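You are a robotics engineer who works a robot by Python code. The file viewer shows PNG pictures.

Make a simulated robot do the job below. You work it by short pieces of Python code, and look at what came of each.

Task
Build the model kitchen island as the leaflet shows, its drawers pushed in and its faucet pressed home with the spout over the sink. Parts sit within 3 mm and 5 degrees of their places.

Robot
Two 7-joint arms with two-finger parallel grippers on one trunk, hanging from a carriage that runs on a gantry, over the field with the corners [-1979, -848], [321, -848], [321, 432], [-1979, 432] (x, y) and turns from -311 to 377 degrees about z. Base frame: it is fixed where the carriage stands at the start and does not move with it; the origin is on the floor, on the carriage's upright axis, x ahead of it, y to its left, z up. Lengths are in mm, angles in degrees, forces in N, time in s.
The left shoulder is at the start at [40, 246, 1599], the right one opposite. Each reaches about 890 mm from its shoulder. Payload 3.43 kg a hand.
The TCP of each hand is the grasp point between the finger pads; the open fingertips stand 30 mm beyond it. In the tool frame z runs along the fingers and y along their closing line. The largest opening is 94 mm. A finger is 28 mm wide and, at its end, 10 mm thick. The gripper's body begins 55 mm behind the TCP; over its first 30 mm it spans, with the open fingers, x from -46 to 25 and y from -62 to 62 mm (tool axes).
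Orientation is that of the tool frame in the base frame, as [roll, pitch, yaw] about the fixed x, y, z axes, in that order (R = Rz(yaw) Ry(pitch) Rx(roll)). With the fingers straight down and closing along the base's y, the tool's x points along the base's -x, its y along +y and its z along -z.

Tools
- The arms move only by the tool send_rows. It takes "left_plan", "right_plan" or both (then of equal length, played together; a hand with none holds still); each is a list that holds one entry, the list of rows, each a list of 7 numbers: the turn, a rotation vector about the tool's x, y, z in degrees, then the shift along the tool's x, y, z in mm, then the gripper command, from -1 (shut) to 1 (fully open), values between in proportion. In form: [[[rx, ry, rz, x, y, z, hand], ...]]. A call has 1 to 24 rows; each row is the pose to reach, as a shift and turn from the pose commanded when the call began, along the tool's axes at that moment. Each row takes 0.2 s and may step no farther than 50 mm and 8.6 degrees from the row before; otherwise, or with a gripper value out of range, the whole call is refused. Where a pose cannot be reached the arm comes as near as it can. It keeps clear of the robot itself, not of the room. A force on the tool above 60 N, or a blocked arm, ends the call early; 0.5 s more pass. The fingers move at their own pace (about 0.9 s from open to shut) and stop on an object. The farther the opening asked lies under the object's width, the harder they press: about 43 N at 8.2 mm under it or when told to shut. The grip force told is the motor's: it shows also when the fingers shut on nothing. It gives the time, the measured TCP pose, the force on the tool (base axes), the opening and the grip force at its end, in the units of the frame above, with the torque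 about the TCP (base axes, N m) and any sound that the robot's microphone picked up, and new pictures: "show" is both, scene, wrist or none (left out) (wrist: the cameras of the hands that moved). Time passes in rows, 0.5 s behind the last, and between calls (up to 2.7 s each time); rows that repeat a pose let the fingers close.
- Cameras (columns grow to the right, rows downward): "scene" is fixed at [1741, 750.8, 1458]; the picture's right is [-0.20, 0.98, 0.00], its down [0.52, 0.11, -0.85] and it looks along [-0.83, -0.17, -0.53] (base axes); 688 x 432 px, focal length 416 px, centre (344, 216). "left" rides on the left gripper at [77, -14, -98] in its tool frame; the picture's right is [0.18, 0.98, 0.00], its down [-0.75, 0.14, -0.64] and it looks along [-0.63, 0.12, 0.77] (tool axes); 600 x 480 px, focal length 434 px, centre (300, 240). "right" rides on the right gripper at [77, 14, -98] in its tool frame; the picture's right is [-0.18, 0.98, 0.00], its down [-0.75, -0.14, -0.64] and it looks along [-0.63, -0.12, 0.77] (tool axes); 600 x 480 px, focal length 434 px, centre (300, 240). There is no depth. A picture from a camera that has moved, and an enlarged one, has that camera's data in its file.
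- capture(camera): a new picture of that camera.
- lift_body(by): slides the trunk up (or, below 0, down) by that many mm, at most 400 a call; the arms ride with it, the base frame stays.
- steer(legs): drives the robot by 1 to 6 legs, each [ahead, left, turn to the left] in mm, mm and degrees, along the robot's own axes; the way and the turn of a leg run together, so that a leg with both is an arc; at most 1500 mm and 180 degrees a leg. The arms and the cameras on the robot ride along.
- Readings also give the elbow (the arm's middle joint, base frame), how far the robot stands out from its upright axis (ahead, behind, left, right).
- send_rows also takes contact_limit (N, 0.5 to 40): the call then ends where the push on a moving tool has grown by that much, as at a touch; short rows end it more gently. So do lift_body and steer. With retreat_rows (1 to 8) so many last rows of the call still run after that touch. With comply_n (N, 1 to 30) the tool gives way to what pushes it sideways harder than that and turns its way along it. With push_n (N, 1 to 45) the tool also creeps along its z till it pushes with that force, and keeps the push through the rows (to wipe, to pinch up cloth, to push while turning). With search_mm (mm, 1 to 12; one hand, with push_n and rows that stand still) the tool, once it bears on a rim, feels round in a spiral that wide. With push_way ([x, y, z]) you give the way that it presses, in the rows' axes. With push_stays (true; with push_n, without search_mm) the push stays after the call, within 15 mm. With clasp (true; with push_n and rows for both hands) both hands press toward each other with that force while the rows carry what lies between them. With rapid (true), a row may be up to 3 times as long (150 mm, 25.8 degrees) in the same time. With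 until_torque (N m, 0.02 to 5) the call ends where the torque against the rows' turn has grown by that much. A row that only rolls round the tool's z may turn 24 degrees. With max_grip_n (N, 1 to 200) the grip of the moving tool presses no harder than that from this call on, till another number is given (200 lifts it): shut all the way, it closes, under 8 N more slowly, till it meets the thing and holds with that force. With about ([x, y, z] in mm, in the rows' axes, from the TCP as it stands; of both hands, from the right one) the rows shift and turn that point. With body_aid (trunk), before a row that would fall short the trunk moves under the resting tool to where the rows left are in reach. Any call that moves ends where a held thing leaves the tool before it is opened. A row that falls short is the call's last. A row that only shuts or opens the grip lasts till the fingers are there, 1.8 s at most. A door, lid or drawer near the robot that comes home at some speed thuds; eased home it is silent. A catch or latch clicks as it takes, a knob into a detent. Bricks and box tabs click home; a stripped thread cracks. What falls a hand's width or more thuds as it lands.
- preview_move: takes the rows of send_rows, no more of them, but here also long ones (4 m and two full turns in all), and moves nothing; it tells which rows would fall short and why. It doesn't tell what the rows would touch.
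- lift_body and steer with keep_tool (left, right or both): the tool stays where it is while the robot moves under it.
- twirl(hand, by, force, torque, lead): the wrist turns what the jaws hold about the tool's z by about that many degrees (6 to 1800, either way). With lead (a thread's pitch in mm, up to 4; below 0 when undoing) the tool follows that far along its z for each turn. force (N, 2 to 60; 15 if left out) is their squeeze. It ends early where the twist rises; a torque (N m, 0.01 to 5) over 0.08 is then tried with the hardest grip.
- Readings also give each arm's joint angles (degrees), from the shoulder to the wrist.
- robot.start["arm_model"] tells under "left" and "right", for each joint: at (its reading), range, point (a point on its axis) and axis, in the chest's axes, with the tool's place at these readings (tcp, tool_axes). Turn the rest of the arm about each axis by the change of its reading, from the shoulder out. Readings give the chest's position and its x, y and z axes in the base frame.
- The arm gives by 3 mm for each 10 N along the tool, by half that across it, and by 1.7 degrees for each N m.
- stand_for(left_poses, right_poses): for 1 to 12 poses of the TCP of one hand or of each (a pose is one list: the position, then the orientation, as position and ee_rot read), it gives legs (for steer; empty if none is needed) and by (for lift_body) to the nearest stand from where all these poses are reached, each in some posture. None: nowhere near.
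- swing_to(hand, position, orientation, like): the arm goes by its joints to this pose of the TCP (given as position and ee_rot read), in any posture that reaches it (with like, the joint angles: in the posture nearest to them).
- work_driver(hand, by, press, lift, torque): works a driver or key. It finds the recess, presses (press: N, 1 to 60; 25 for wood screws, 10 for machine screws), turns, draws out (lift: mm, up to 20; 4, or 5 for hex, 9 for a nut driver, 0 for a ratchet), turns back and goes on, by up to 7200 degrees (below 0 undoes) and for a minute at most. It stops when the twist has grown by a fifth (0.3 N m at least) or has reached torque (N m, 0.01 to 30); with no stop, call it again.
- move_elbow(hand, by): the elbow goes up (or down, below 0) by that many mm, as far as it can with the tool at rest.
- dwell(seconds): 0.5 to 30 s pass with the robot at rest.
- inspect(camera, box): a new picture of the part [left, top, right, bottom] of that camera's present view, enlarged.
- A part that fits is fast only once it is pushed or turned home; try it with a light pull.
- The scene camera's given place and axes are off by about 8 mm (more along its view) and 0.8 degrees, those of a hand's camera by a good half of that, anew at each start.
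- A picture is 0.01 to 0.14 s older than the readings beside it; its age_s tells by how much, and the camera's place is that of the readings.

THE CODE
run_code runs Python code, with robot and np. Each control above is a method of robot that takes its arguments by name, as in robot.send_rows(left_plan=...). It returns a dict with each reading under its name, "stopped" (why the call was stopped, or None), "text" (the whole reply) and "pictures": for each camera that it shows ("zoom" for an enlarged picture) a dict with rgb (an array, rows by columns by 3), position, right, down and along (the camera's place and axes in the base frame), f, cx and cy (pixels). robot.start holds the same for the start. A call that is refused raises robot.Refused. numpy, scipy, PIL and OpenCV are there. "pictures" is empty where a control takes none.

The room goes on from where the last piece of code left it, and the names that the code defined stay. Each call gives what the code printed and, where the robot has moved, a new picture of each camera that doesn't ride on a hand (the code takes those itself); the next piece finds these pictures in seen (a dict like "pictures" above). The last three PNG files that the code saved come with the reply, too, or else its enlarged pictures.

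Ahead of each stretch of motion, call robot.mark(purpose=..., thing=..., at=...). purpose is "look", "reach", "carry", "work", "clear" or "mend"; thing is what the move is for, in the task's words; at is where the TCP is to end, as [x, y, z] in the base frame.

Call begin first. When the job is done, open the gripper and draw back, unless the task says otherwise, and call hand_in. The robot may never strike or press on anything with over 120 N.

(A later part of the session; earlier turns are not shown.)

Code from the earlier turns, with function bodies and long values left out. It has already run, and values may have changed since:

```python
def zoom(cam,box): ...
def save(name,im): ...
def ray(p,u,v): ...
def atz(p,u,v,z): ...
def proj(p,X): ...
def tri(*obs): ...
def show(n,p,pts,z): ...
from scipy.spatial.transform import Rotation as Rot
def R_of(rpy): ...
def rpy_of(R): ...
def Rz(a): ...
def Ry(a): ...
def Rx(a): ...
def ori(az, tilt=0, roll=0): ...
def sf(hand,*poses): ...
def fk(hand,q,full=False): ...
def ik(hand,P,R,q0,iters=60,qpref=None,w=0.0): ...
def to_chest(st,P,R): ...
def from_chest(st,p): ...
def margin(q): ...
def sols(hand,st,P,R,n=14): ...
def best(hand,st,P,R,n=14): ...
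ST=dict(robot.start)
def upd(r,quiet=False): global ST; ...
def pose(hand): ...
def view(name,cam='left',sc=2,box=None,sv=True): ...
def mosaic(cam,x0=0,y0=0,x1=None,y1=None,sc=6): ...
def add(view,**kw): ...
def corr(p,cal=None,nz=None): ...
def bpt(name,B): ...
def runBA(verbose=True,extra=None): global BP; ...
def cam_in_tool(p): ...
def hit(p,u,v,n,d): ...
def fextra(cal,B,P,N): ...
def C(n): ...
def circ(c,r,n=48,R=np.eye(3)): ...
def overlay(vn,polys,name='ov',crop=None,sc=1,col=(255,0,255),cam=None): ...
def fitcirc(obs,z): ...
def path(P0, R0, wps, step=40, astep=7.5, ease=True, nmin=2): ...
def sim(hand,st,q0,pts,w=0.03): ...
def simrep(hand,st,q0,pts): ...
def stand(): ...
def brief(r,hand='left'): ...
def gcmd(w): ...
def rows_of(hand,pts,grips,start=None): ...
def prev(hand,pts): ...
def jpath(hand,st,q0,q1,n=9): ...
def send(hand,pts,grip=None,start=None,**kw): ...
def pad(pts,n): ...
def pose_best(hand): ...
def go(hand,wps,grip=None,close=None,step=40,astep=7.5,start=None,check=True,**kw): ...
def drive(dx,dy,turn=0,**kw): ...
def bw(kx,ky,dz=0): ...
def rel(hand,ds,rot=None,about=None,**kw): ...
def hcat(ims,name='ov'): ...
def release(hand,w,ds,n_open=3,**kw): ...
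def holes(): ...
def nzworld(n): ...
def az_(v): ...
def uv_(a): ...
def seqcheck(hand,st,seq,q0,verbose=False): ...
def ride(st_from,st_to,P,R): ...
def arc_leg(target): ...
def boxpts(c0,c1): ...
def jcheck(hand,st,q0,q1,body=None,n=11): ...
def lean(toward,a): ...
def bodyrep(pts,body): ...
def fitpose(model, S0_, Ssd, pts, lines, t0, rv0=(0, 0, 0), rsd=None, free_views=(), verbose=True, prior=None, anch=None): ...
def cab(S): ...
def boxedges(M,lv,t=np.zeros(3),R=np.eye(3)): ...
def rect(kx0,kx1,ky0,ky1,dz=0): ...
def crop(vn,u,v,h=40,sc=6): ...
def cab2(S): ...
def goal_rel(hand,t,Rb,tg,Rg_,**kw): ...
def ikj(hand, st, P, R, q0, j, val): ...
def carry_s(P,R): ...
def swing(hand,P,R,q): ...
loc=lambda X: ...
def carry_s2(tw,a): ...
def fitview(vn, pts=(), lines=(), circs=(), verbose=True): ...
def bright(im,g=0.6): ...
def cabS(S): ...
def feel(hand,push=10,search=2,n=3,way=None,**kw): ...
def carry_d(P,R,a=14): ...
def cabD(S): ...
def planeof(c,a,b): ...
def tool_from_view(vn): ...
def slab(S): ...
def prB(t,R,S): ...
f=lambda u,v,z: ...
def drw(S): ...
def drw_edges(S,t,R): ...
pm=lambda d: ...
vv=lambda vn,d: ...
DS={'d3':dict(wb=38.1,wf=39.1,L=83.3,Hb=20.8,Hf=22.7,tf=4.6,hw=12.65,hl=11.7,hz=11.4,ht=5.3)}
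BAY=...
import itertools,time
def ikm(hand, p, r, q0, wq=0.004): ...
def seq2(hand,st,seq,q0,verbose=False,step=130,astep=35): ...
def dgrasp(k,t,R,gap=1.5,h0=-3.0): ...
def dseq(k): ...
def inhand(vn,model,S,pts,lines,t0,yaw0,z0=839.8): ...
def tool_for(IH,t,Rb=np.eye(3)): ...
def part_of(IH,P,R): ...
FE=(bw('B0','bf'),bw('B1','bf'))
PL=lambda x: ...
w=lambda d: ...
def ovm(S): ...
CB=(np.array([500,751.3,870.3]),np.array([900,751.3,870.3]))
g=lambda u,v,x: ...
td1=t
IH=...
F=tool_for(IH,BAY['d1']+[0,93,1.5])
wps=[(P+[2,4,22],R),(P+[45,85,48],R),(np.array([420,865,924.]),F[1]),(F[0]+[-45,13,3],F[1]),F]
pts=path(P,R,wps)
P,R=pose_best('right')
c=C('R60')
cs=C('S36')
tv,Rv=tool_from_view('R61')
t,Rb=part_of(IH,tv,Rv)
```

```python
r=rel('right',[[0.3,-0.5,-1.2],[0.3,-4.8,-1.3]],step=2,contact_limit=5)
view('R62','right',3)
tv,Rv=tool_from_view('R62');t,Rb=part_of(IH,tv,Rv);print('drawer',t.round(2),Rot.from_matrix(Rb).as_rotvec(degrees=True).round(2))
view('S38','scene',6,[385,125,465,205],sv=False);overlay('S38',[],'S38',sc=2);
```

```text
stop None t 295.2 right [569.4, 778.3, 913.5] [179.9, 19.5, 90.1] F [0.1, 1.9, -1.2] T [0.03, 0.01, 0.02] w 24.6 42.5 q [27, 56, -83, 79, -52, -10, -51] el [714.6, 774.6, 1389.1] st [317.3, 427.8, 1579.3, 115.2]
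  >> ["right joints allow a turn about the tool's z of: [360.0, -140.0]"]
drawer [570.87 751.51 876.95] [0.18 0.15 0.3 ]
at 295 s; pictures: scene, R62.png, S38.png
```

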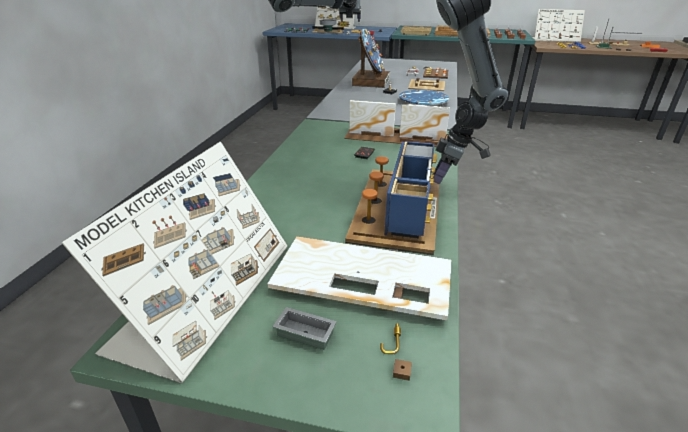

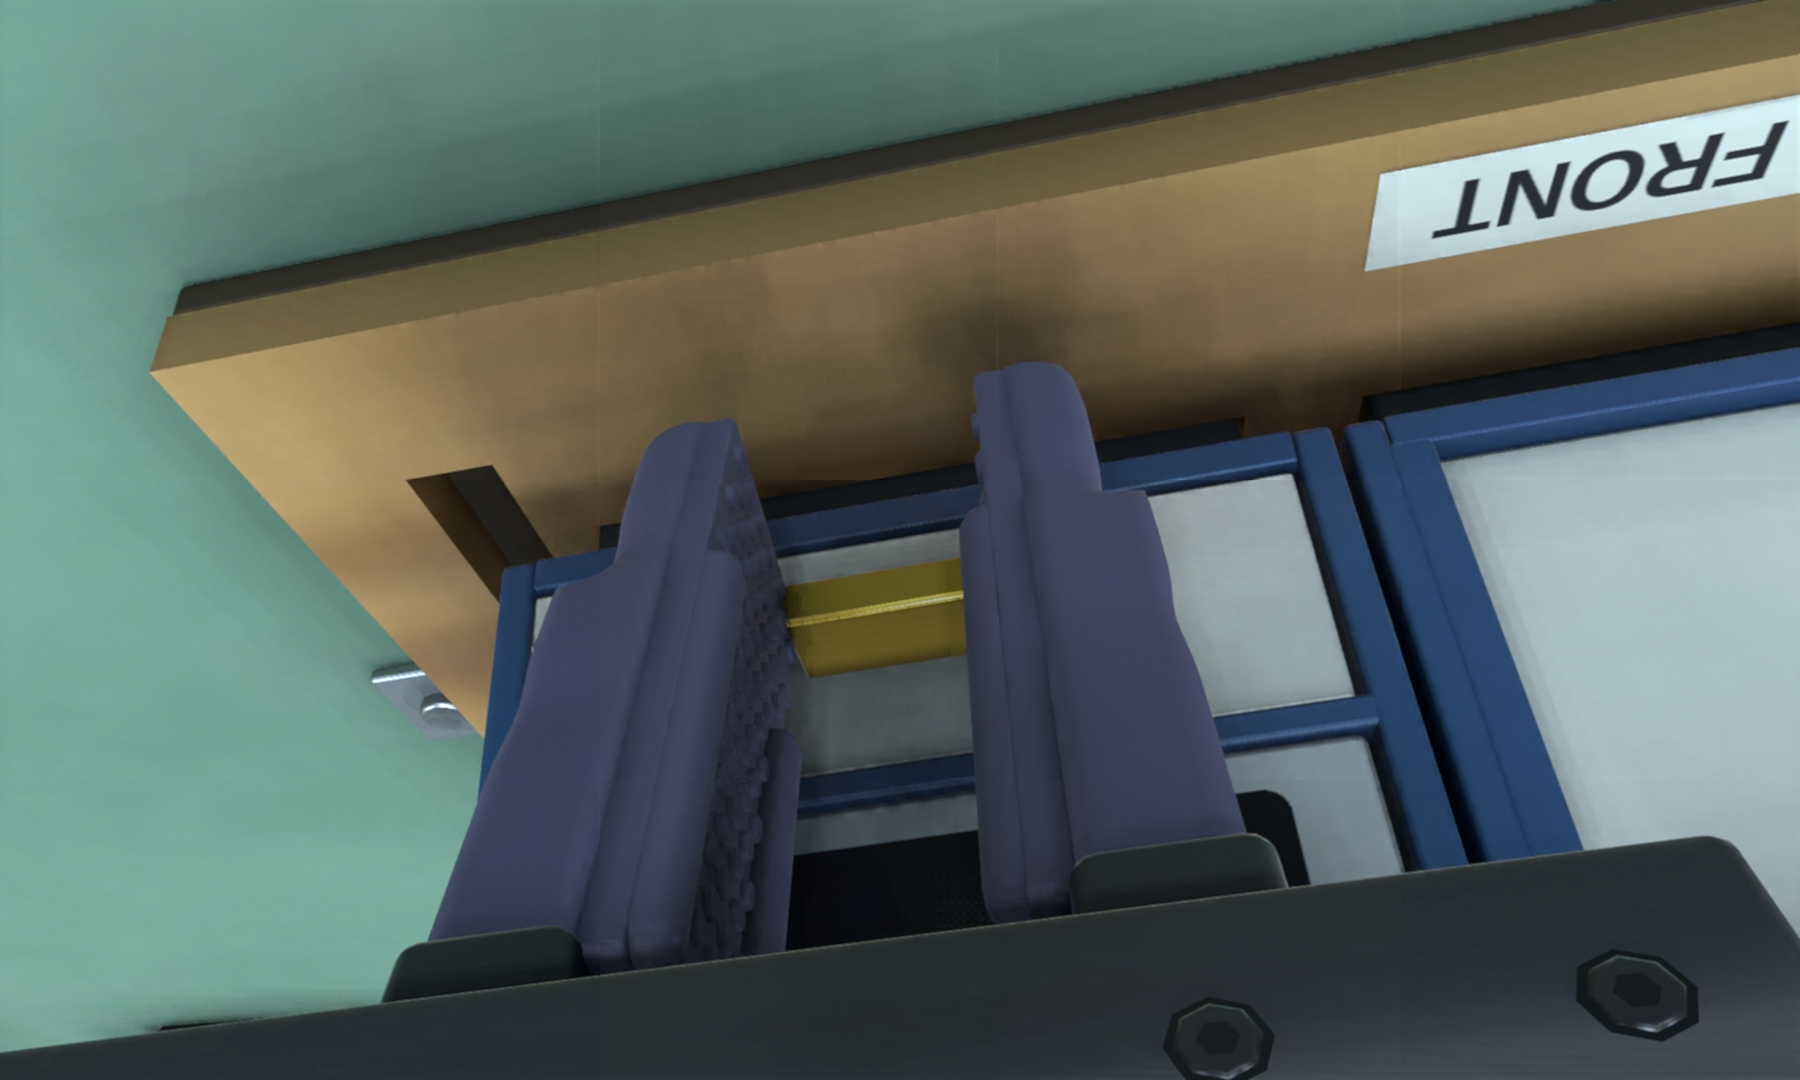

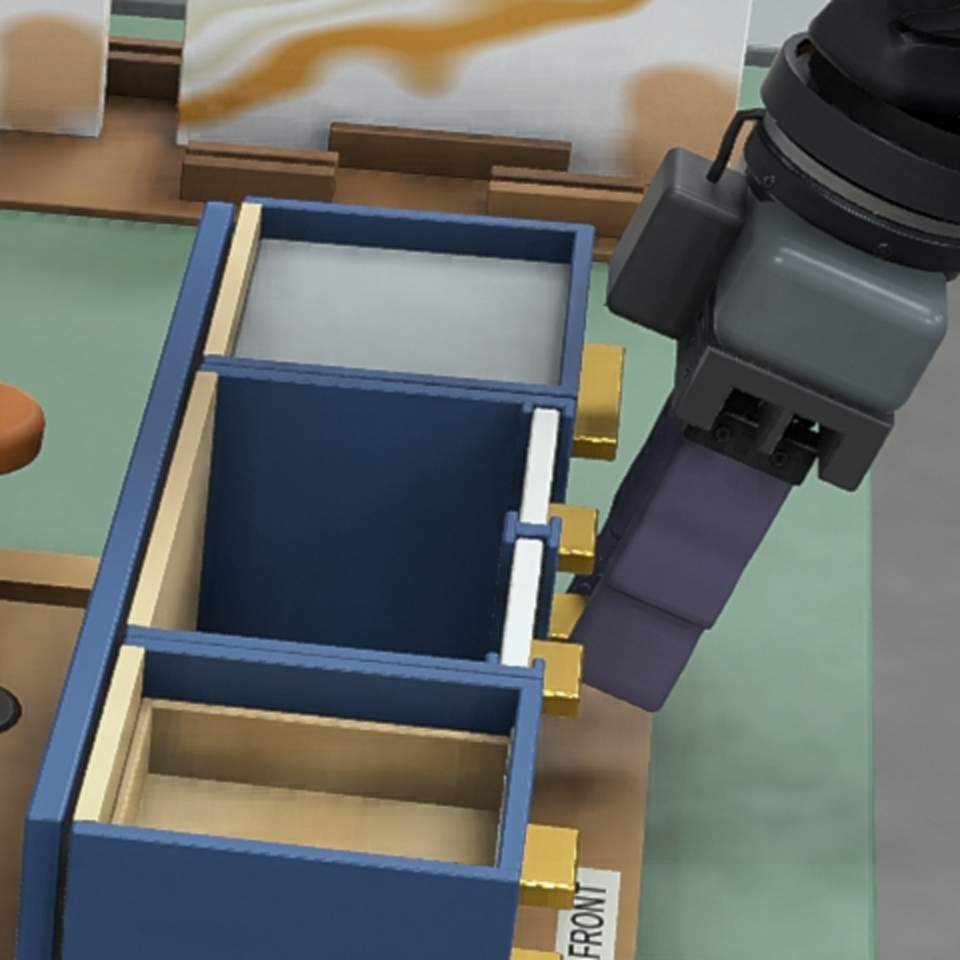

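```python
Re=ori(90,-15)
def egrasp(x,y0,ztop,depth=13,off=60):
    # fingertip centre at 'off' from the panel's back end
    return np.array([x,y0+off,ztop-depth])-Re@np.array([0,0,30.4])
EA=egrasp(123.3,399.6,977);EB=egrasp(123.3,609.6,977);ER_=egrasp(508.1,572,980);EL_=egrasp(874.3,572.3,980);print(EA,EB,ER_,EL_)
for hand,st in (('right',stand()),('right',[321,430,1580,95]),('right',[250,330,1580,95]),('right',[200,330,1580,85]),('left',stand())):
    print(hand,np.round(st))
    for n,X in dict(A=EA,B=EB,ER=ER_,EL=EL_,hi=np.array([690,640,1150.])).items():
        s=sols(hand,st,X,Re,12);print('   ',n,[(round(m),q.round().astype(int).tolist()) for m,q,e in s[:2]])
```

```text
[123.3        467.46809897 993.36414512] [123.3        677.46809897 993.36414512] [508.1        639.86809897 996.36414512] [874.3        640.16809897 996.36414512]
right [ 317.  428. 1579.  115.]
    A [(15, [-12, -8, -57, 82, -4, -85, 86]), (14, [-12, -9, -58, 82, 2, -85, 80])]
    B [(9, [-1, -14, -30, 76, -4, -91, 61]), (8, [38, 0, -75, 62, -75, -36, 164])]
    ER [(21, [26, 63, -93, 115, -46, -34, 151]), (6, [-42, -17, 18, 117, -10, -88, 11])]
    EL [(49, [-17, 88, -77, 88, -10, 6, 114]), (23, [-13, 2, 93, 82, -57, -92, -12])]
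    hi [(8, [-9, 111, -69, 136, -24, -15, 131]), (8, [97, 129, -136, 134, -76, -23, 121])]
right [ 321  430 1580   95]
    A [(11, [-9, -12, -66, 73, -18, -85, 90]), (11, [-10, -12, -68, 74, -3, -86, 76])]
    B [(0, [5, -23, -44, 59, 3, -88, 50]), (0, [5, -23, -44, 59, 5, -88, 49])]
    ER [(20, [46, 44, -103, 107, -61, -29, 152]), (20, [-30, 2, -9, 111, 9, -95, 5])]
    EL [(36, [17, 79, -73, 84, -48, -4, 96]), (34, [7, 78, -62, 84, -50, -6, 95])]
    hi [(2, [81, -21, 122, 130, 65, -14, 170]), (2, [79, -21, 120, 130, 66, -14, 170])]
right [ 250  330 1580   95]
    A [(16, [-11, -7, -53, 85, -1, -91, 60]), (16, [-11, -7, -53, 85, -3, -91, 61])]
    B [(7, [47, -16, -80, 32, -74, -28, 136]), (3, [11, -20, -32, 58, 10, -90, 32])]
    ER [(15, [-15, -1, 7, 100, 1, -100, -3]), (15, [-15, 2, 1, 99, 19, -100, -15])]
    EL [(32, [50, 66, -106, 54, -52, 14, 89]), (26, [41, 66, -89, 51, -58, 9, 83])]
    hi [(10, [-56, 131, -6, 113, -30, 11, 138]), (7, [103, 5, 139, 113, 35, 10, 165])]
right [ 200  330 1580   85]
    A [(21, [-12, -2, -56, 89, 1, -93, 50]), (19, [-10, -4, -65, 85, 43, -93, 17])]
    B [(5, [18, -18, -30, 51, -44, -88, 74]), (5, [13, -18, -32, 57, -22, -91, 53])]
    ER [(11, [45, 43, -84, 83, -73, -20, 122]), (2, [33, 41, -63, 81, -82, -31, 116])]
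    EL [(34, [21, 31, 29, 37, -28, -81, -18]), (28, [24, 35, 23, 30, -40, -76, -5])]
    hi [(9, [83, 68, -113, 95, -75, 0, 112]), (2, [106, 4, 145, 102, 28, 20, 163])]
left [ 317.  428. 1579.  115.]
    A [(24, [-34, 17, -27, 114, -11, -91, 17]), (24, [-34, 17, -26, 114, -14, -91, 20])]
    B [(15, [-3, 1, -32, 88, 4, -100, 3]), (15, [-1, 2, -39, 87, 25, -100, -12])]
    ER []
    EL []
    hi []
at 295 s; pictures: none, as the robot has not moved
```

```python
print({k:v for k,v in ST.items() if 'trunk' in k or 'stands' in k})
def eseq(src,dst,Re,via):
    g=lambda x,y0,z:np.array([x,y0+61,z-13])-Re@np.array([0,0,30.4])
    A=g(123.3,dict(A=399.6,B=609.6)[src],977);D=g(dict(ER=508.1,EL=874.3)[dst],572,980);u=np.array([0,0,1.])
    s=[A+50*u,A,A+35*u]
    if dst=='EL':
        yv=A[1]-dict(A=399.6,B=609.6)[src]+(385 if via=='back' else 785)
        s+=[np.array([420,yv,A[2]+35]),np.array([800,yv,A[2]+35]),np.array([890,yv,A[2]+35])]
    s+=[D+20*u,D,D+50*u]
    return [(p,Re) for p in s]
def bestseq(hand,st,seq,n=10,k=3):
    ss=sols(hand,st,*seq[1],n);out=[];seen_=[]
    for m,q,e in ss:
        if any(np.abs(q-x).max()<25 for x in seen_): continue
        seen_.append(q);o=seq2(hand,st,seq,q);out.append((o[0]<2,o[1],q.round().astype(int).tolist(),o[3]))
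        if len(seen_)>=k: break
    return sorted(out,reverse=True)[:1]
t0=time.time()
for st in (stand(),[317,428,1650,115],[250,428,1620,115]):
    print(np.round(st))
    for nm,Re in (('90,-15',ori(90,-15)),('270,0',ori(270,0)),('270,-15',ori(270,-15))):
        for src,dst,via in (('A','EL','back'),('B','ER',0),('A','ER',0),('B','EL','front')):
            print('  ',nm,src,dst,bestseq('right',st,eseq(src,dst,Re,via)))
print(time.time()-t0)
```

```text
{'trunk travel left (down, up)': [-733.0, 48.0], 'stands out': [348.0, 260.0, 733.0, 578.0]}
[ 317.  428. 1579.  115.]
   90,-15 A EL [(True, 14, [-15, -14, -60, 78, 42, -82, 43], [-17, 97, -79, 97, -7, 6, 116])]
   90,-15 B ER [(True, 9, [-1, -15, -33, 76, 18, -91, 42], [-43, 3, -6, 125, 54, -97, -22])]
   90,-15 A ER [(True, 14, [-11, -8, -56, 82, -13, -84, 94], [-43, 3, -6, 125, 54, -97, -22])]
   90,-15 B EL [(True, 8, [1, -14, -25, 74, -33, -90, 85], [-20, 1, 68, 94, 47, -102, -91])]
   270,0 A EL [(False, 0, [37, -20, -111, 70, -71, -46, 26], [21, 53, -147, 101, -84, -111, 70])]
   270,0 B ER [(True, 14, [59, -7, -116, 73, -60, -23, 16], [34, 67, -109, 130, -32, -56, -31])]
   270,0 A ER [(True, 0, [42, -23, -118, 71, -68, -38, 32], [35, 67, -109, 130, -31, -56, -30])]
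   270,0 B EL [(True, 14, [49, -2, -100, 71, -67, -36, 5], [5, 97, -111, 101, 16, -3, -68])]
   270,-15 A EL [(False, 0, [18, -19, -96, 63, -70, -83, 10], [18, 52, -147, 93, -84, -115, 78])]
   270,-15 B ER [(True, 15, [1, -11, -65, 72, 69, -70, -157], [2, 61, -102, 129, 59, -65, -114])]
   270,-15 A ER [(True, 3, [11, -8, -99, 76, -1, -91, -56], [25, 58, -129, 129, 61, -68, -102])]
   270,-15 B EL [(True, 10, [14, 4, -74, 82, -1, -85, -80], [-56, 5, 65, 95, -62, -23, -148])]
[ 317  428 1650  115]
   90,-15 A EL [(True, 14, [-11, -13, -54, 66, 5, -73, 75], [-14, 85, -78, 84, -12, 7, 113])]
   90,-15 B ER [(True, 9, [2, -17, -27, 59, 9, -78, 46], [-36, -14, 27, 110, -53, -85, 47])]
   90,-15 A ER [(True, 14, [14, -9, -77, 58, -50, -55, 148], [-22, 46, -28, 109, -66, -47, 129])]
   90,-15 B EL [(True, 8, [20, -7, -45, 48, -54, -61, 118], [-23, 11, 80, 72, -76, -77, 19])]
   270,0 A EL [(True, 13, [15, -11, -90, 60, -40, -66, -28], [-3, 85, -103, 88, 16, -3, -65])]
   270,0 B ER [(True, 21, [26, -2, -73, 57, -50, -57, -38], [-6, 61, -68, 117, -23, -54, -56])]
   270,0 A ER [(True, 15, [-3, -9, -77, 64, 17, -72, -94], [-29, 53, -40, 117, -25, -57, -72])]
   270,0 B EL [(True, 19, [41, -5, -99, 55, -55, -37, -12], [5, 84, -112, 88, 17, -4, -64])]
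   270,-15 A EL [(False, 0, [21, -23, -112, 49, -49, -66, 0], [11, 43, -147, 78, -84, -115, 87])]
   270,-15 B ER [(True, 23, [18, 0, -79, 66, -10, -73, -68], [14, 56, -112, 116, 37, -62, -85])]
   270,-15 A ER [(True, 10, [11, -13, -101, 59, -6, -78, -49], [14, 56, -112, 116, 37, -62, -85])]
   270,-15 B EL [(True, 21, [4, -9, -65, 61, 40, -65, -127], [-31, 79, -82, 85, 38, -10, -71])]
[ 250  428 1620  115]
   90,-15 A EL [(True, 24, [-14, 1, -55, 85, -21, -78, 100], [-13, 88, -85, 78, -6, 16, 113])]
   90,-15 B ER [(True, 1, [-8, -11, -28, 79, 22, -86, 32], [-38, -13, 15, 116, 55, -91, -50])]
   90,-15 A ER [(False, 0, [59, -23, -145, 83, -35, -13, -138], [67, 43, -147, 120, -41, -34, -172])]
   90,-15 B EL [(True, 14, [-7, -9, -25, 80, -8, -86, 58], [-10, 12, 79, 71, 51, -90, -106])]
   270,0 A EL [(True, 26, [-11, -1, -79, 81, 46, -75, -121], [-10, 87, -102, 81, 22, 6, -62])]
   270,0 B ER [(True, 22, [-2, 5, -48, 85, -10, -80, -97], [-31, 70, -45, 122, -17, -48, -66])]
   270,0 A ER [(True, 5, [48, -23, -136, 78, -56, -32, 43], [27, 74, -111, 123, -9, -47, -53])]
   270,0 B EL [(True, 23, [53, 4, -115, 79, -56, -32, 9], [-1, 87, -112, 81, 23, 5, -61])]
   270,-15 A EL [(True, 0, [-26, -15, -68, 67, 71, -43, -153], [-25, 81, -98, 77, 45, -4, -62])]
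   270,-15 B ER [(True, 23, [13, 13, -78, 86, -5, -79, -73], [10, 68, -112, 121, 43, -54, -91])]
   270,-15 A ER [(True, 0, [-28, -17, -64, 68, 70, -39, -156], [-31, 66, -65, 121, 36, -50, -103])]
   270,-15 B EL [(True, 10, [-2, 2, -67, 80, 54, -70, -141], [-56, 18, 59, 75, -55, -12, -153])]
72.38323283195496
at 295 s; pictures: none, as the robot has not moved
```

```python
P,R=pose_best('right')
GB=np.array([123.3,670.6,992.4])
robot.mark(purpose='reach',thing='end panel',at=GB.tolist())
wps=[(P+[0,16,6],R),(P+[-45,38,28],ori(270,17)),(np.array([300,745,1025.]),ori(270,6)),(GB+[0,0,48],ori(270))]
pts=[(P,R)]+path(P,R,wps);simrep('right',stand(),ST['right_joint angles'],pts);prev('right',pts)
gs=[gcmd(40)]*5+[gcmd(28)]*(len(pts)-5)
r=send('right',pts,gs,start=(P,R))
view('R63','right',3)
view('S39','scene',6,[345,95,465,245],sv=False);overlay('S39',[],'S39',sc=1.5);
```

```text
n 16 maxerr 0.2 minmargin 2 minelbow 1332 [ 44   0 -85  77 -82 -46   7] [ 394.  768. 1336.]
  preview: every row is in reach
stop None t 299.3 right [121.4, 671.4, 1038.4] [179.8, 0.4, 89.7] F [-0.3, -0.1, -0.1] T [0.0, -0.02, -0.02] w 28.0 0.0 q [54, -2, -100, 78, -73, -33, 14] el [369.0, 794.1, 1381.0] st [317.3, 427.6, 1579.5, 115.2]
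  >> ["right joints allow a turn about the tool's z of: [170.0, -210.0]"]
at 299 s; pictures: scene, R63.png, S39.png
```

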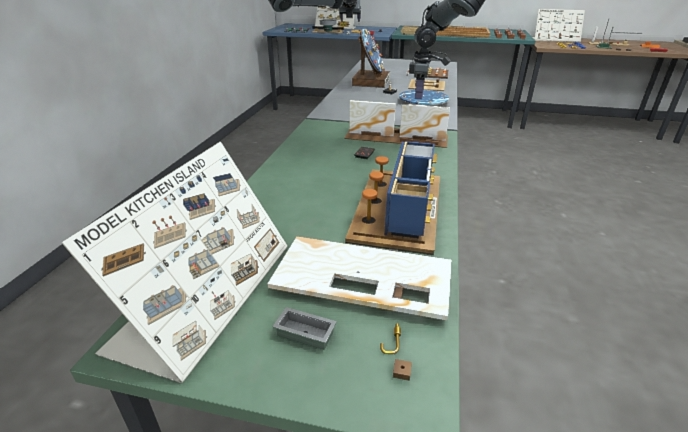

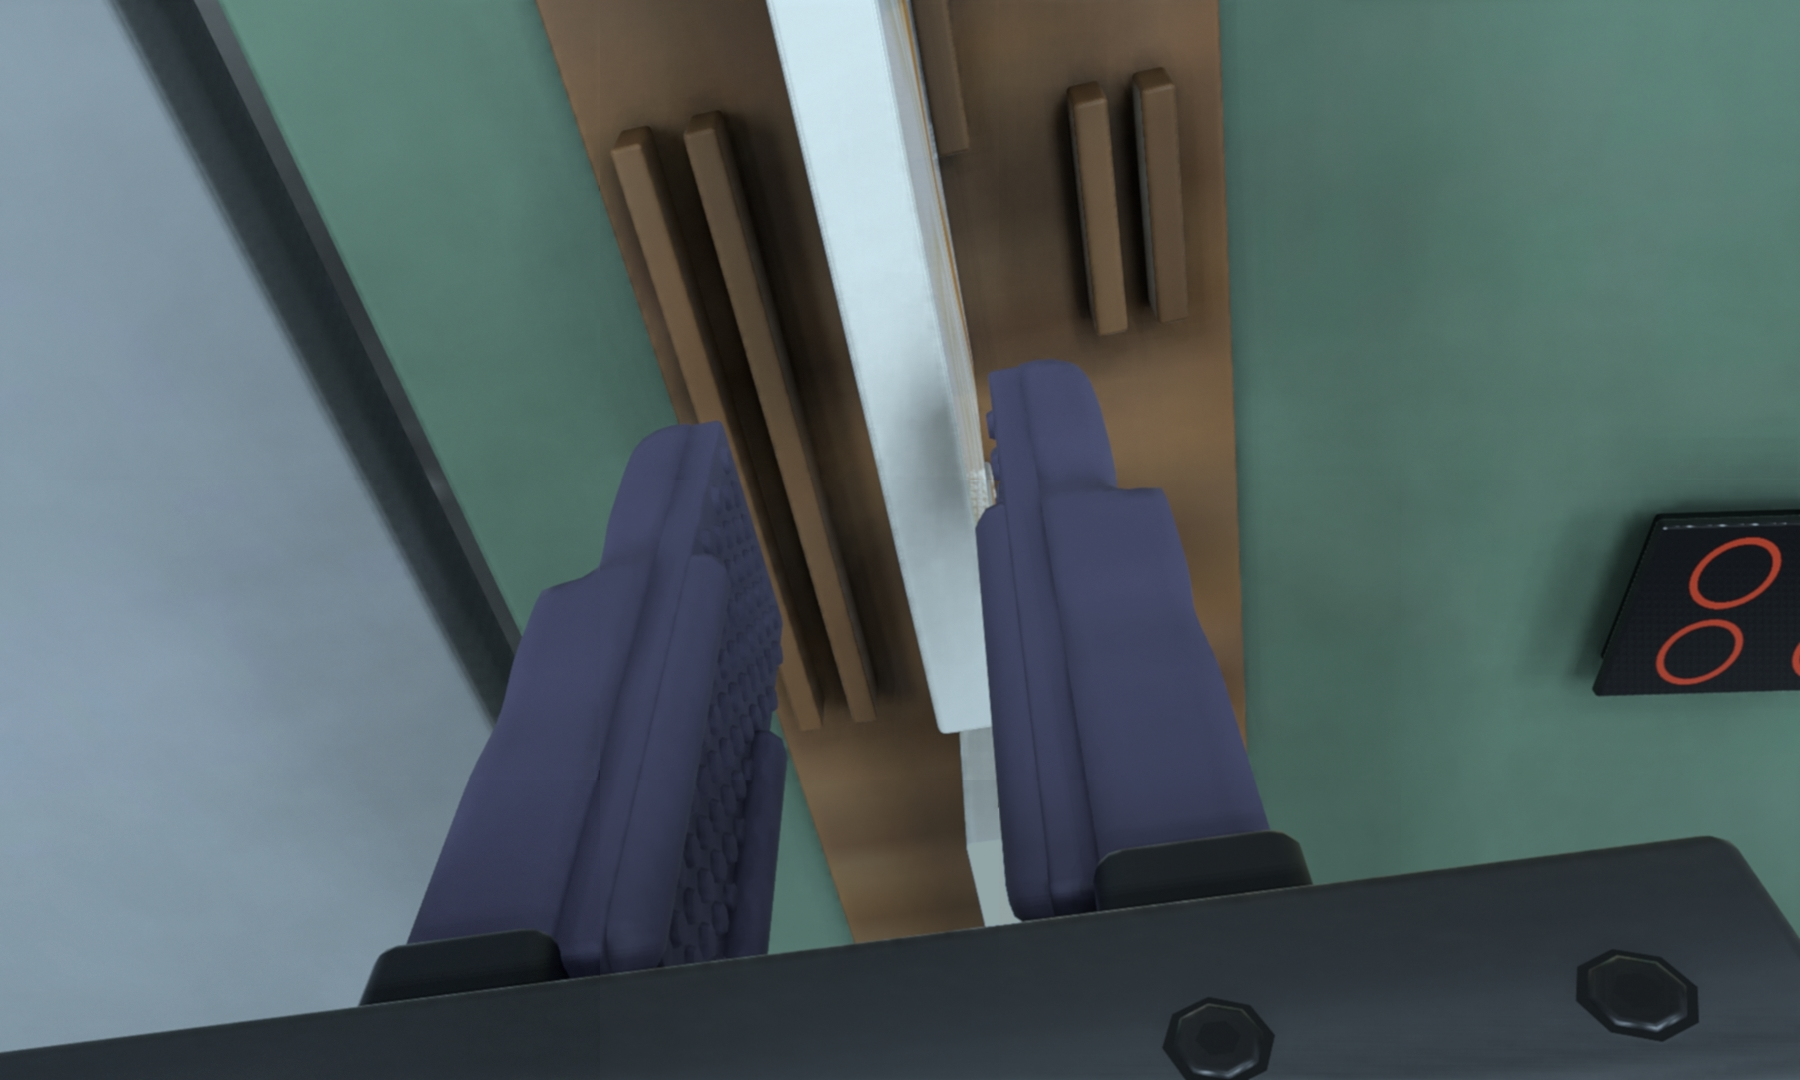

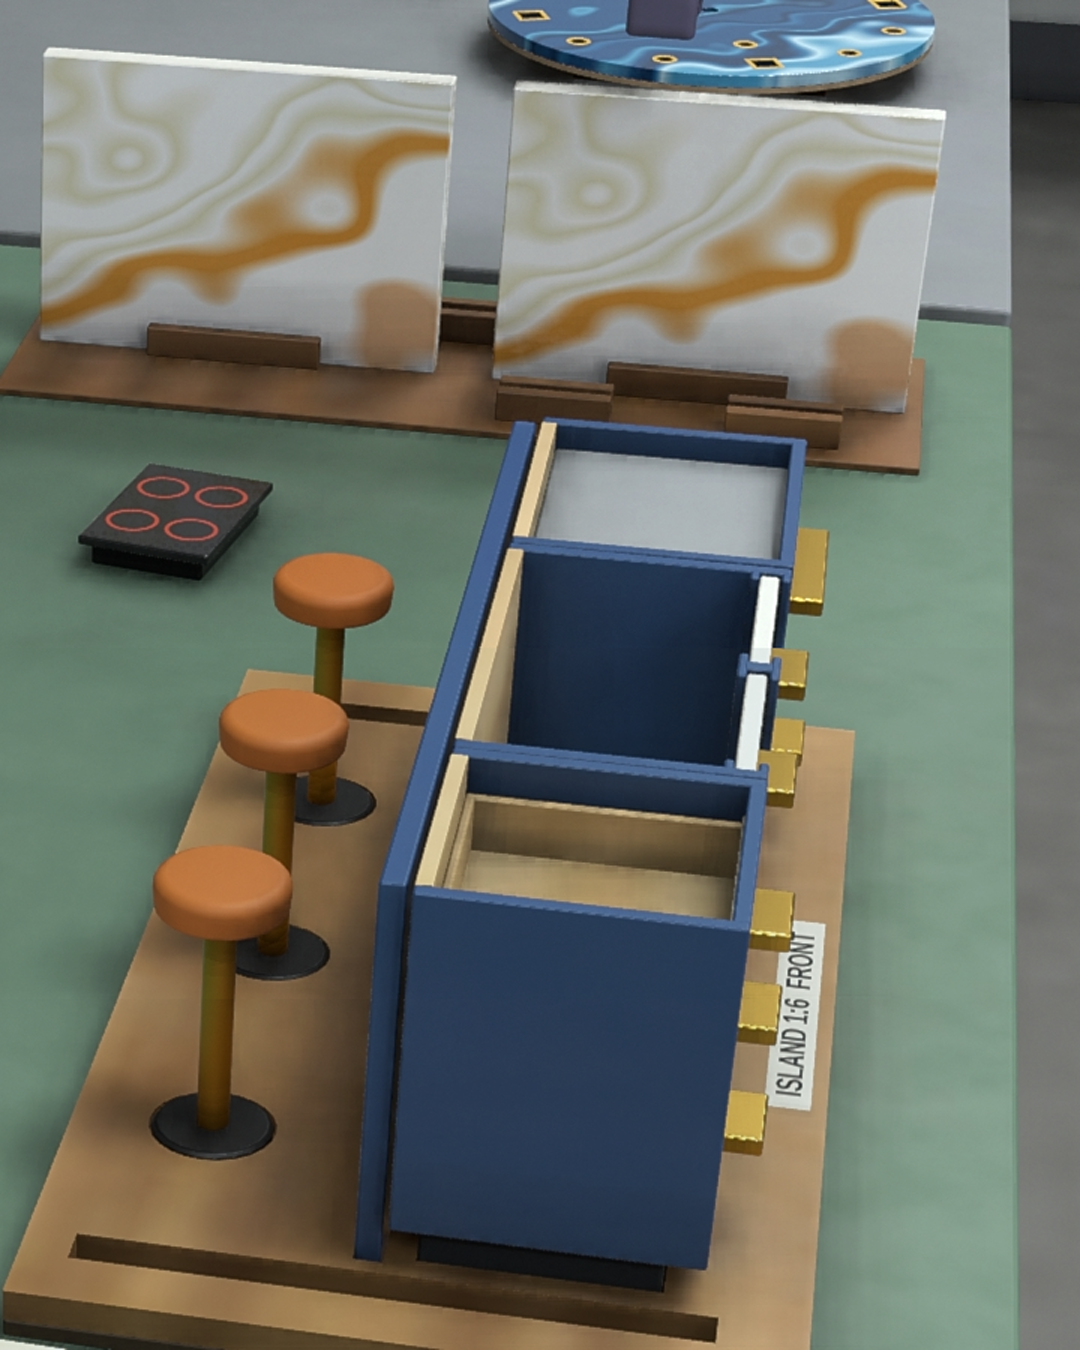

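```python
c=C('R63');pp=[atz(c,*uv,977) for uv in [(767,0),(940,733),(893,0),(966,440)]];print(np.round(pp,1))
tv,Rv=tool_from_view('R63');P,R=pose_best('right');print(tv,P)
xl=np.interp(670,[pp[1][1],pp[0][1]],[pp[1][0],pp[0][0]]);yawp=np.degrees(np.arctan2(pp[1][0]-pp[0][0],pp[0][1]-pp[1][1]));print(xl,yawp)
GB=np.array([xl+5.75,pp[1][1]+61,992.4]);print(GB)
assert abs(GB[0]-123.3)<3 and abs(GB[1]-670.6)<4
s=(tv,Rot.from_matrix([Rv,R]).mean().as_matrix())
r=go('right',[(GB,ori(270+yawp))],start=s,step=25,close=-1)
view('R64','right',3);view('S40','scene',6,[392,80,462,150],sv=False);overlay('S40',[],'S40',sc=2.5);
```

```text
[[119.5 718.9 977. ]
 [119.3 611.7 977. ]
 [132.9 716.2 977. ]
 [132.  662.3 977. ]]
[ 121.95762344  671.52570598 1036.65204879] [ 121.67881172  671.46285299 1037.52602439]
119.44212979285716 -0.09167713571375946
[125.19212979 672.65987088 992.4       ]
stop None t 301.1 right [124.5, 674.1, 995.1] [-179.8, -0.1, 90.0] F [-1.0, 0.4, 0.4] T [0.01, -0.02, 0.0] w 11.5 42.6 q [51, -2, -104, 72, -66, -33, 7] el [373.7, 784.1, 1362.1] st [317.3, 427.6, 1579.5, 115.2]
  >> ["right joints allow a turn about the tool's z of: [310.0, -210.0]"]
at 301 s; pictures: scene, R64.png, S40.png
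```

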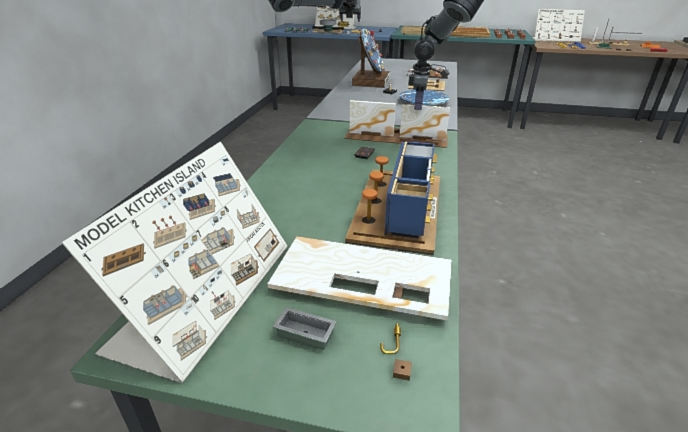

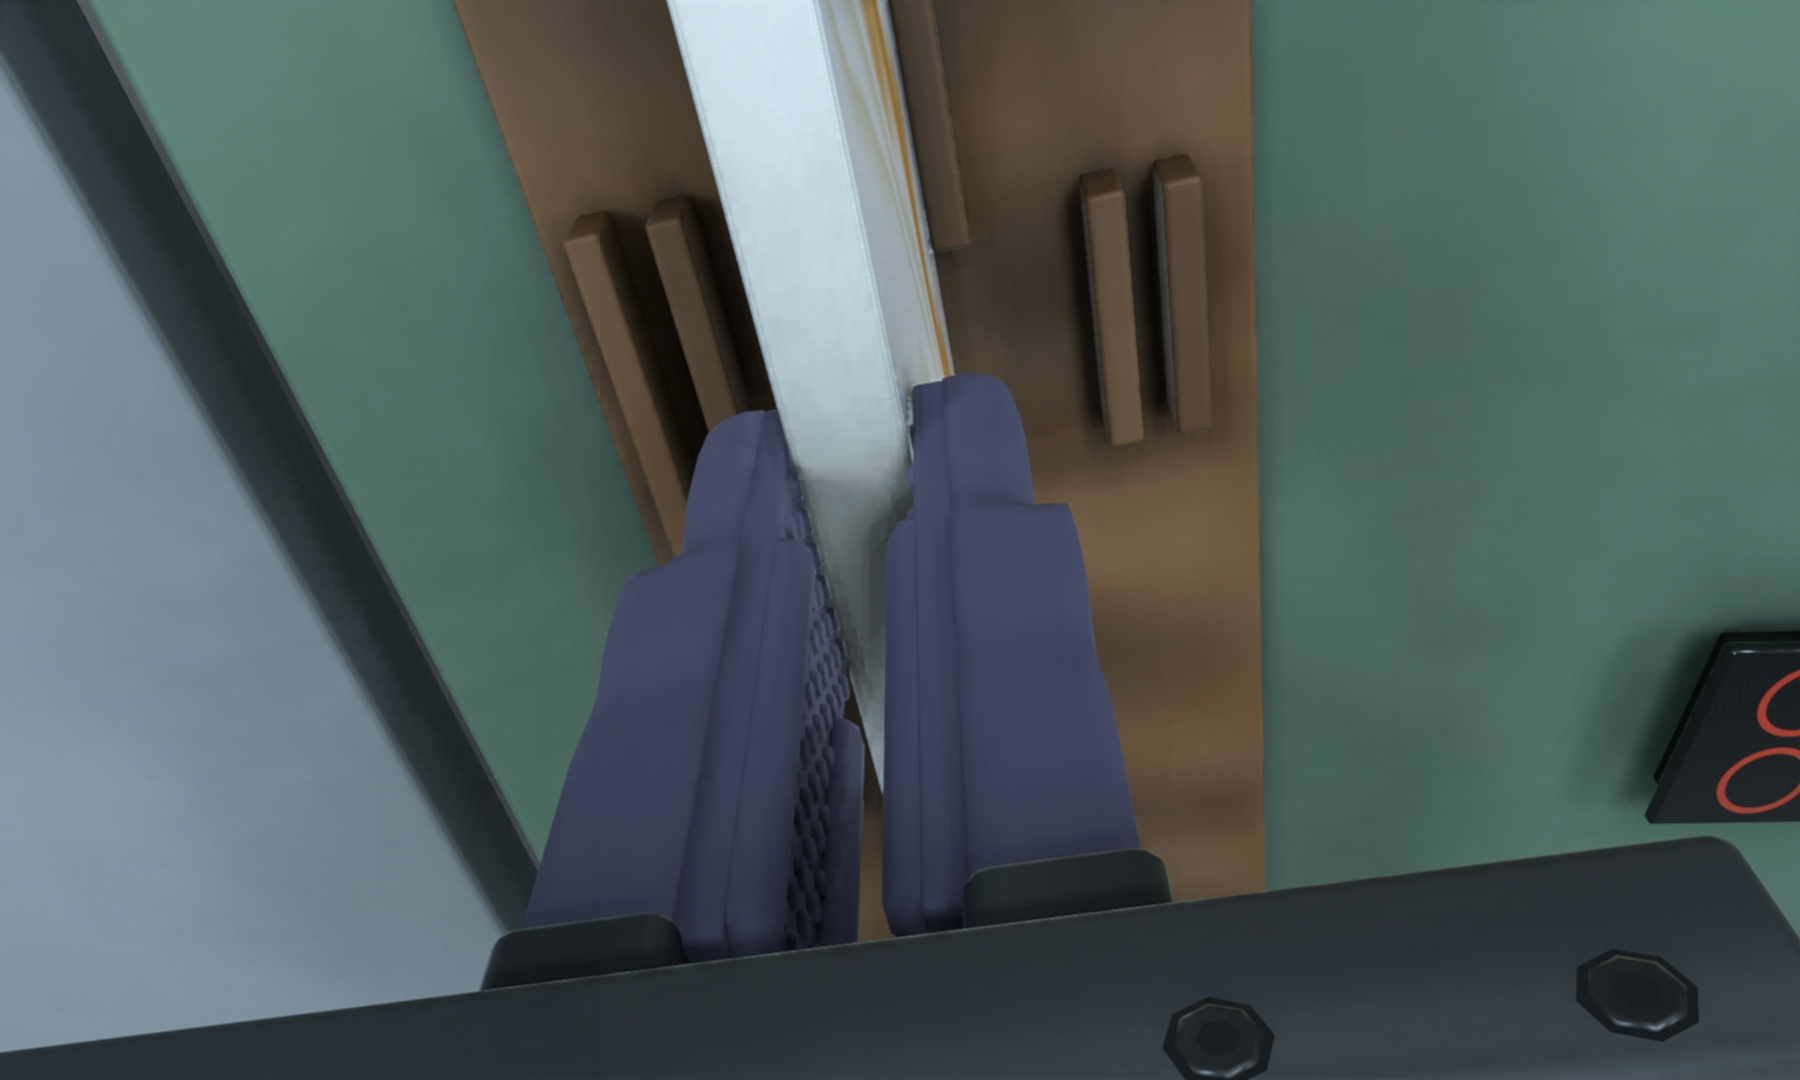

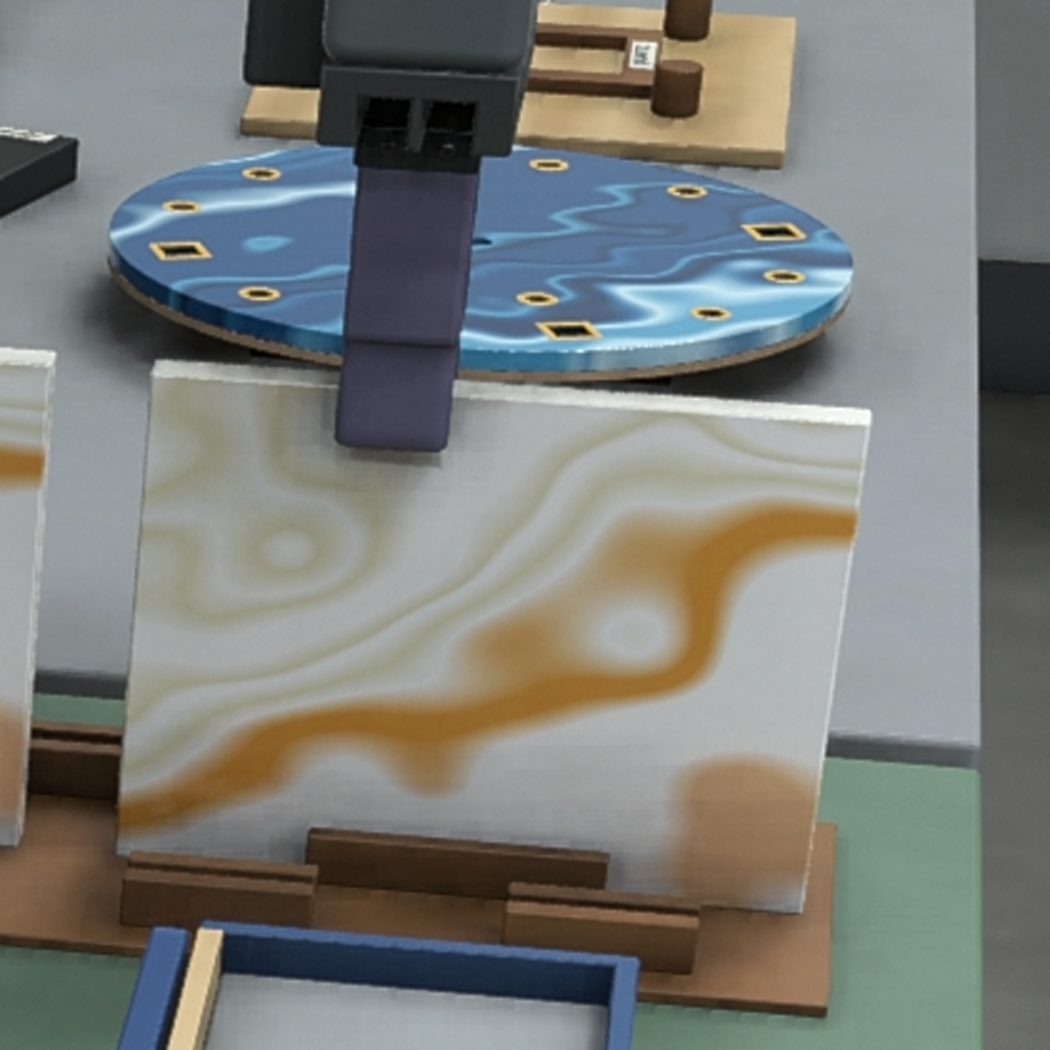

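```python
P,R=pose_best('right');PB0=P.copy()
cs=C('S40');g=lambda u,v,x:hit(cs,u/2.5,v/2.5,[1,0,0],x).round(1)
print(P,[g(*uv,130.2) for uv in((151,376),(869,425),(116,853),(803,913))])
robot.mark(purpose='carry',thing='end panel',at=[874.3,634.3,998])
r=go('right',[(P+[0,0,24],R),(P+[8,4,44],R)],step=22)
view('S41','scene',6,[392,70,462,140],sv=False);overlay('S41',[],'S41',sc=2.5);print(pose_best('right')[0])
```

```text
[125.17200274 673.77836889 994.94252843] [array([130.2, 609.6, 976.4]), array([130.2, 793. , 976.9]), array([130.2, 610.2, 845.3]), array([130.2, 793.6, 844.9])]
stop None t 302.2 right [132.6, 677.5, 1039.4] [-179.7, 0.0, 90.0] F [0.9, -0.1, -2.8] T [-0.04, 0.03, -0.02] w 11.5 43.1 q [54, 1, -100, 81, -73, -34, 14] el [382.4, 803.4, 1379.6] st [317.3, 427.6, 1579.5, 115.2]
  >> ["right joints allow a turn about the tool's z of: [170.0, -220.0]"]
[ 133.18140054  678.3608713  1038.69412042]
at 302 s; pictures: scene, S41.png
```

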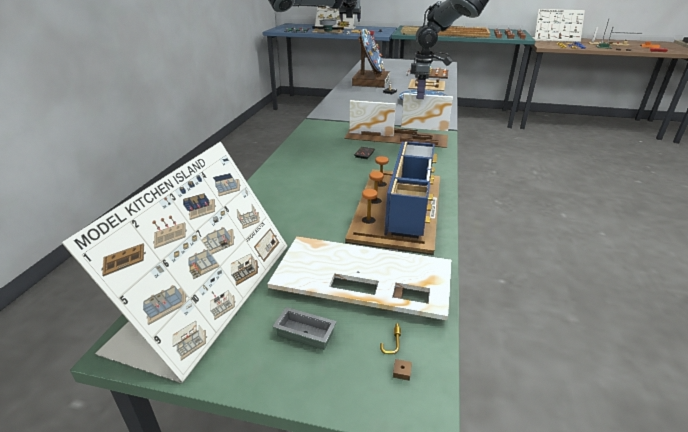

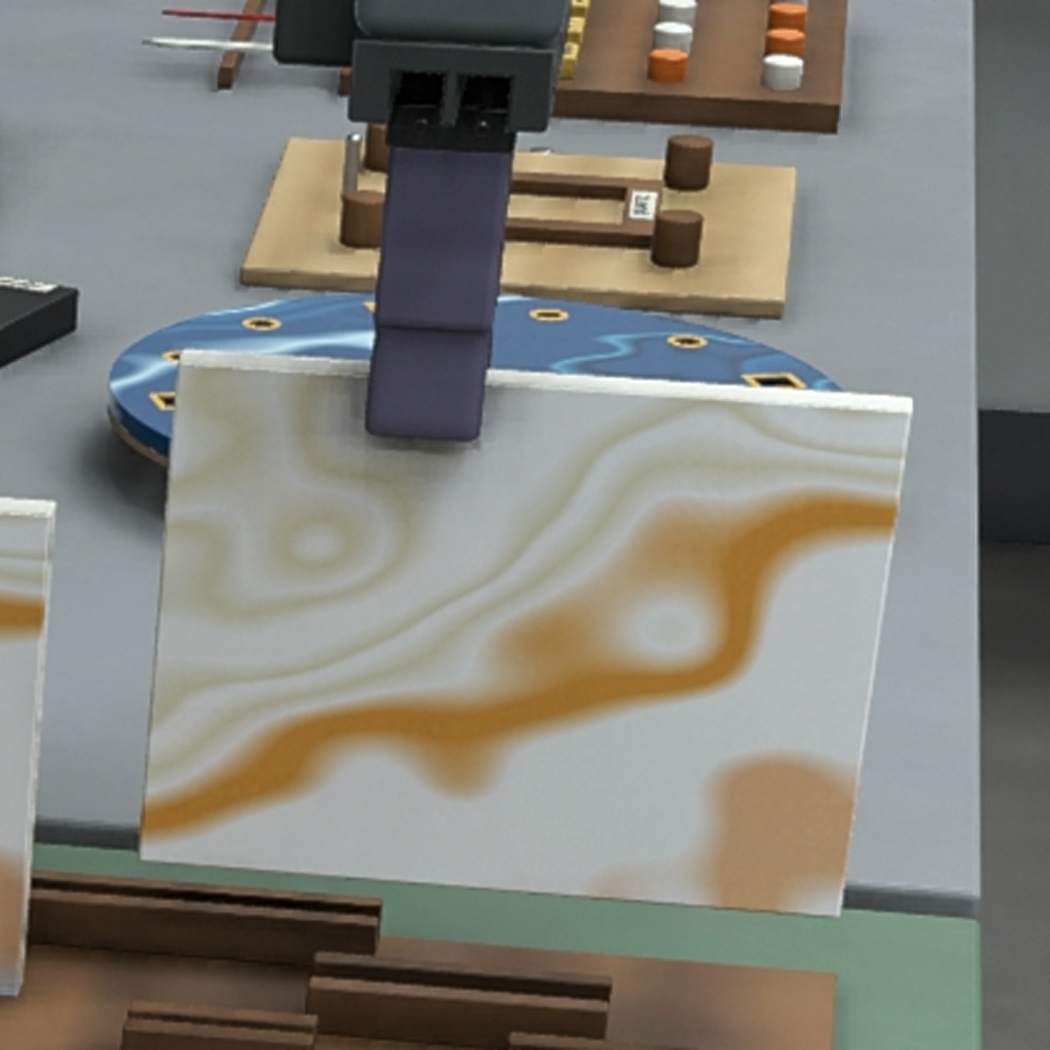

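```python
P,R=pose_best('right');Rq=R@np.eye(3)
cs=C('S41');print([g(*uv,138.7) for uv in((181,364),(911,413),(139,857),(839,915))])
Rq=ori(270.1)
wps=[(np.array([320,800,1036.]),Rq),(np.array([490,852,1032.]),Rq),(np.array([820,852,1030.]),Rq),(np.array([887,822,1028.]),Rq),(np.array([890,730,1022.]),Rq),(np.array([887,635.3,1016.]),Rq)]
pts=path(P,R,wps,step=43)
print([(round(p[0]),round(p[1])) for p,_ in pts]);simrep('right',stand(),ST['right_joint angles'],pts);prev('right',pts[:24])
```

```text
[array([ 138.7,  614.8, 1021.2]), array([ 138.7,  797.5, 1021. ]), array([138.7, 614. , 889.9]), array([138.7, 797.2, 889.5])]
[(149, 692), (182, 719), (217, 743), (252, 766), (290, 786), (328, 803), (367, 820), (406, 836), (447, 847), (489, 852), (531, 852), (574, 852), (616, 852), (658, 852), (701, 852), (743, 852), (785, 852), (828, 852), (868, 839), (888, 806), (890, 764), (890, 722), (889, 680), (888, 648), (887, 635)]
  n 25 maxerr 0.0 minmargin 9 minelbow 1379 [  32   91 -138   93   17   -2  -66] [ 836.  701. 1556.]
  preview: every row is in reach
at 302 s; pictures: scene
```

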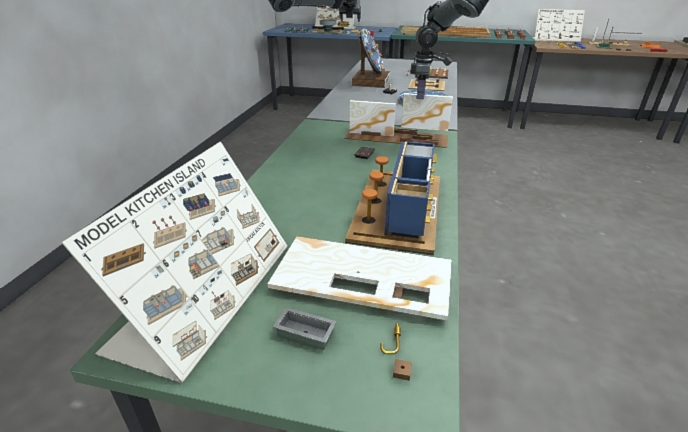

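```python
wps=[(np.array([320,795,1036.]),Rq),(np.array([490,848,1032.]),Rq),(np.array([840,852,1030.]),Rq),(np.array([898,815,1028.]),Rq),(np.array([896,730,1022.]),Rq),(np.array([887,637,1016.]),Rq)]
pts=path(P,R,wps,step=44.4);print(len(pts),[(round(p[0]),round(p[1])) for p,_ in pts[-8:]])
r=go('right',wps,step=44.4)
view('R65','right',3);view('S42','scene',6,[335,135,445,255],sv=False);overlay('S42',[],'S42',sc=2);print(pose_best('right')[0])
```

```text
24 [(823, 852), (866, 845), (898, 816), (897, 772), (896, 727), (893, 683), (889, 650), (887, 637)]
stop None t 308.0 right [887.3, 637.4, 1015.8] [179.8, 0.0, 90.1] F [-0.6, -0.3, -2.9] T [-0.06, -0.02, 0.02] w 11.5 43.0 q [22, 91, -129, 93, 16, -2, -66] el [834.1, 700.3, 1556.0] st [317.2, 427.6, 1579.0, 115.2]
  >> ["right joints allow a turn about the tool's z of: [230.0, -100.0]"]
[ 887.38802959  637.00427676 1015.73882403]
at 308 s; pictures: scene, R65.png, S42.png
```

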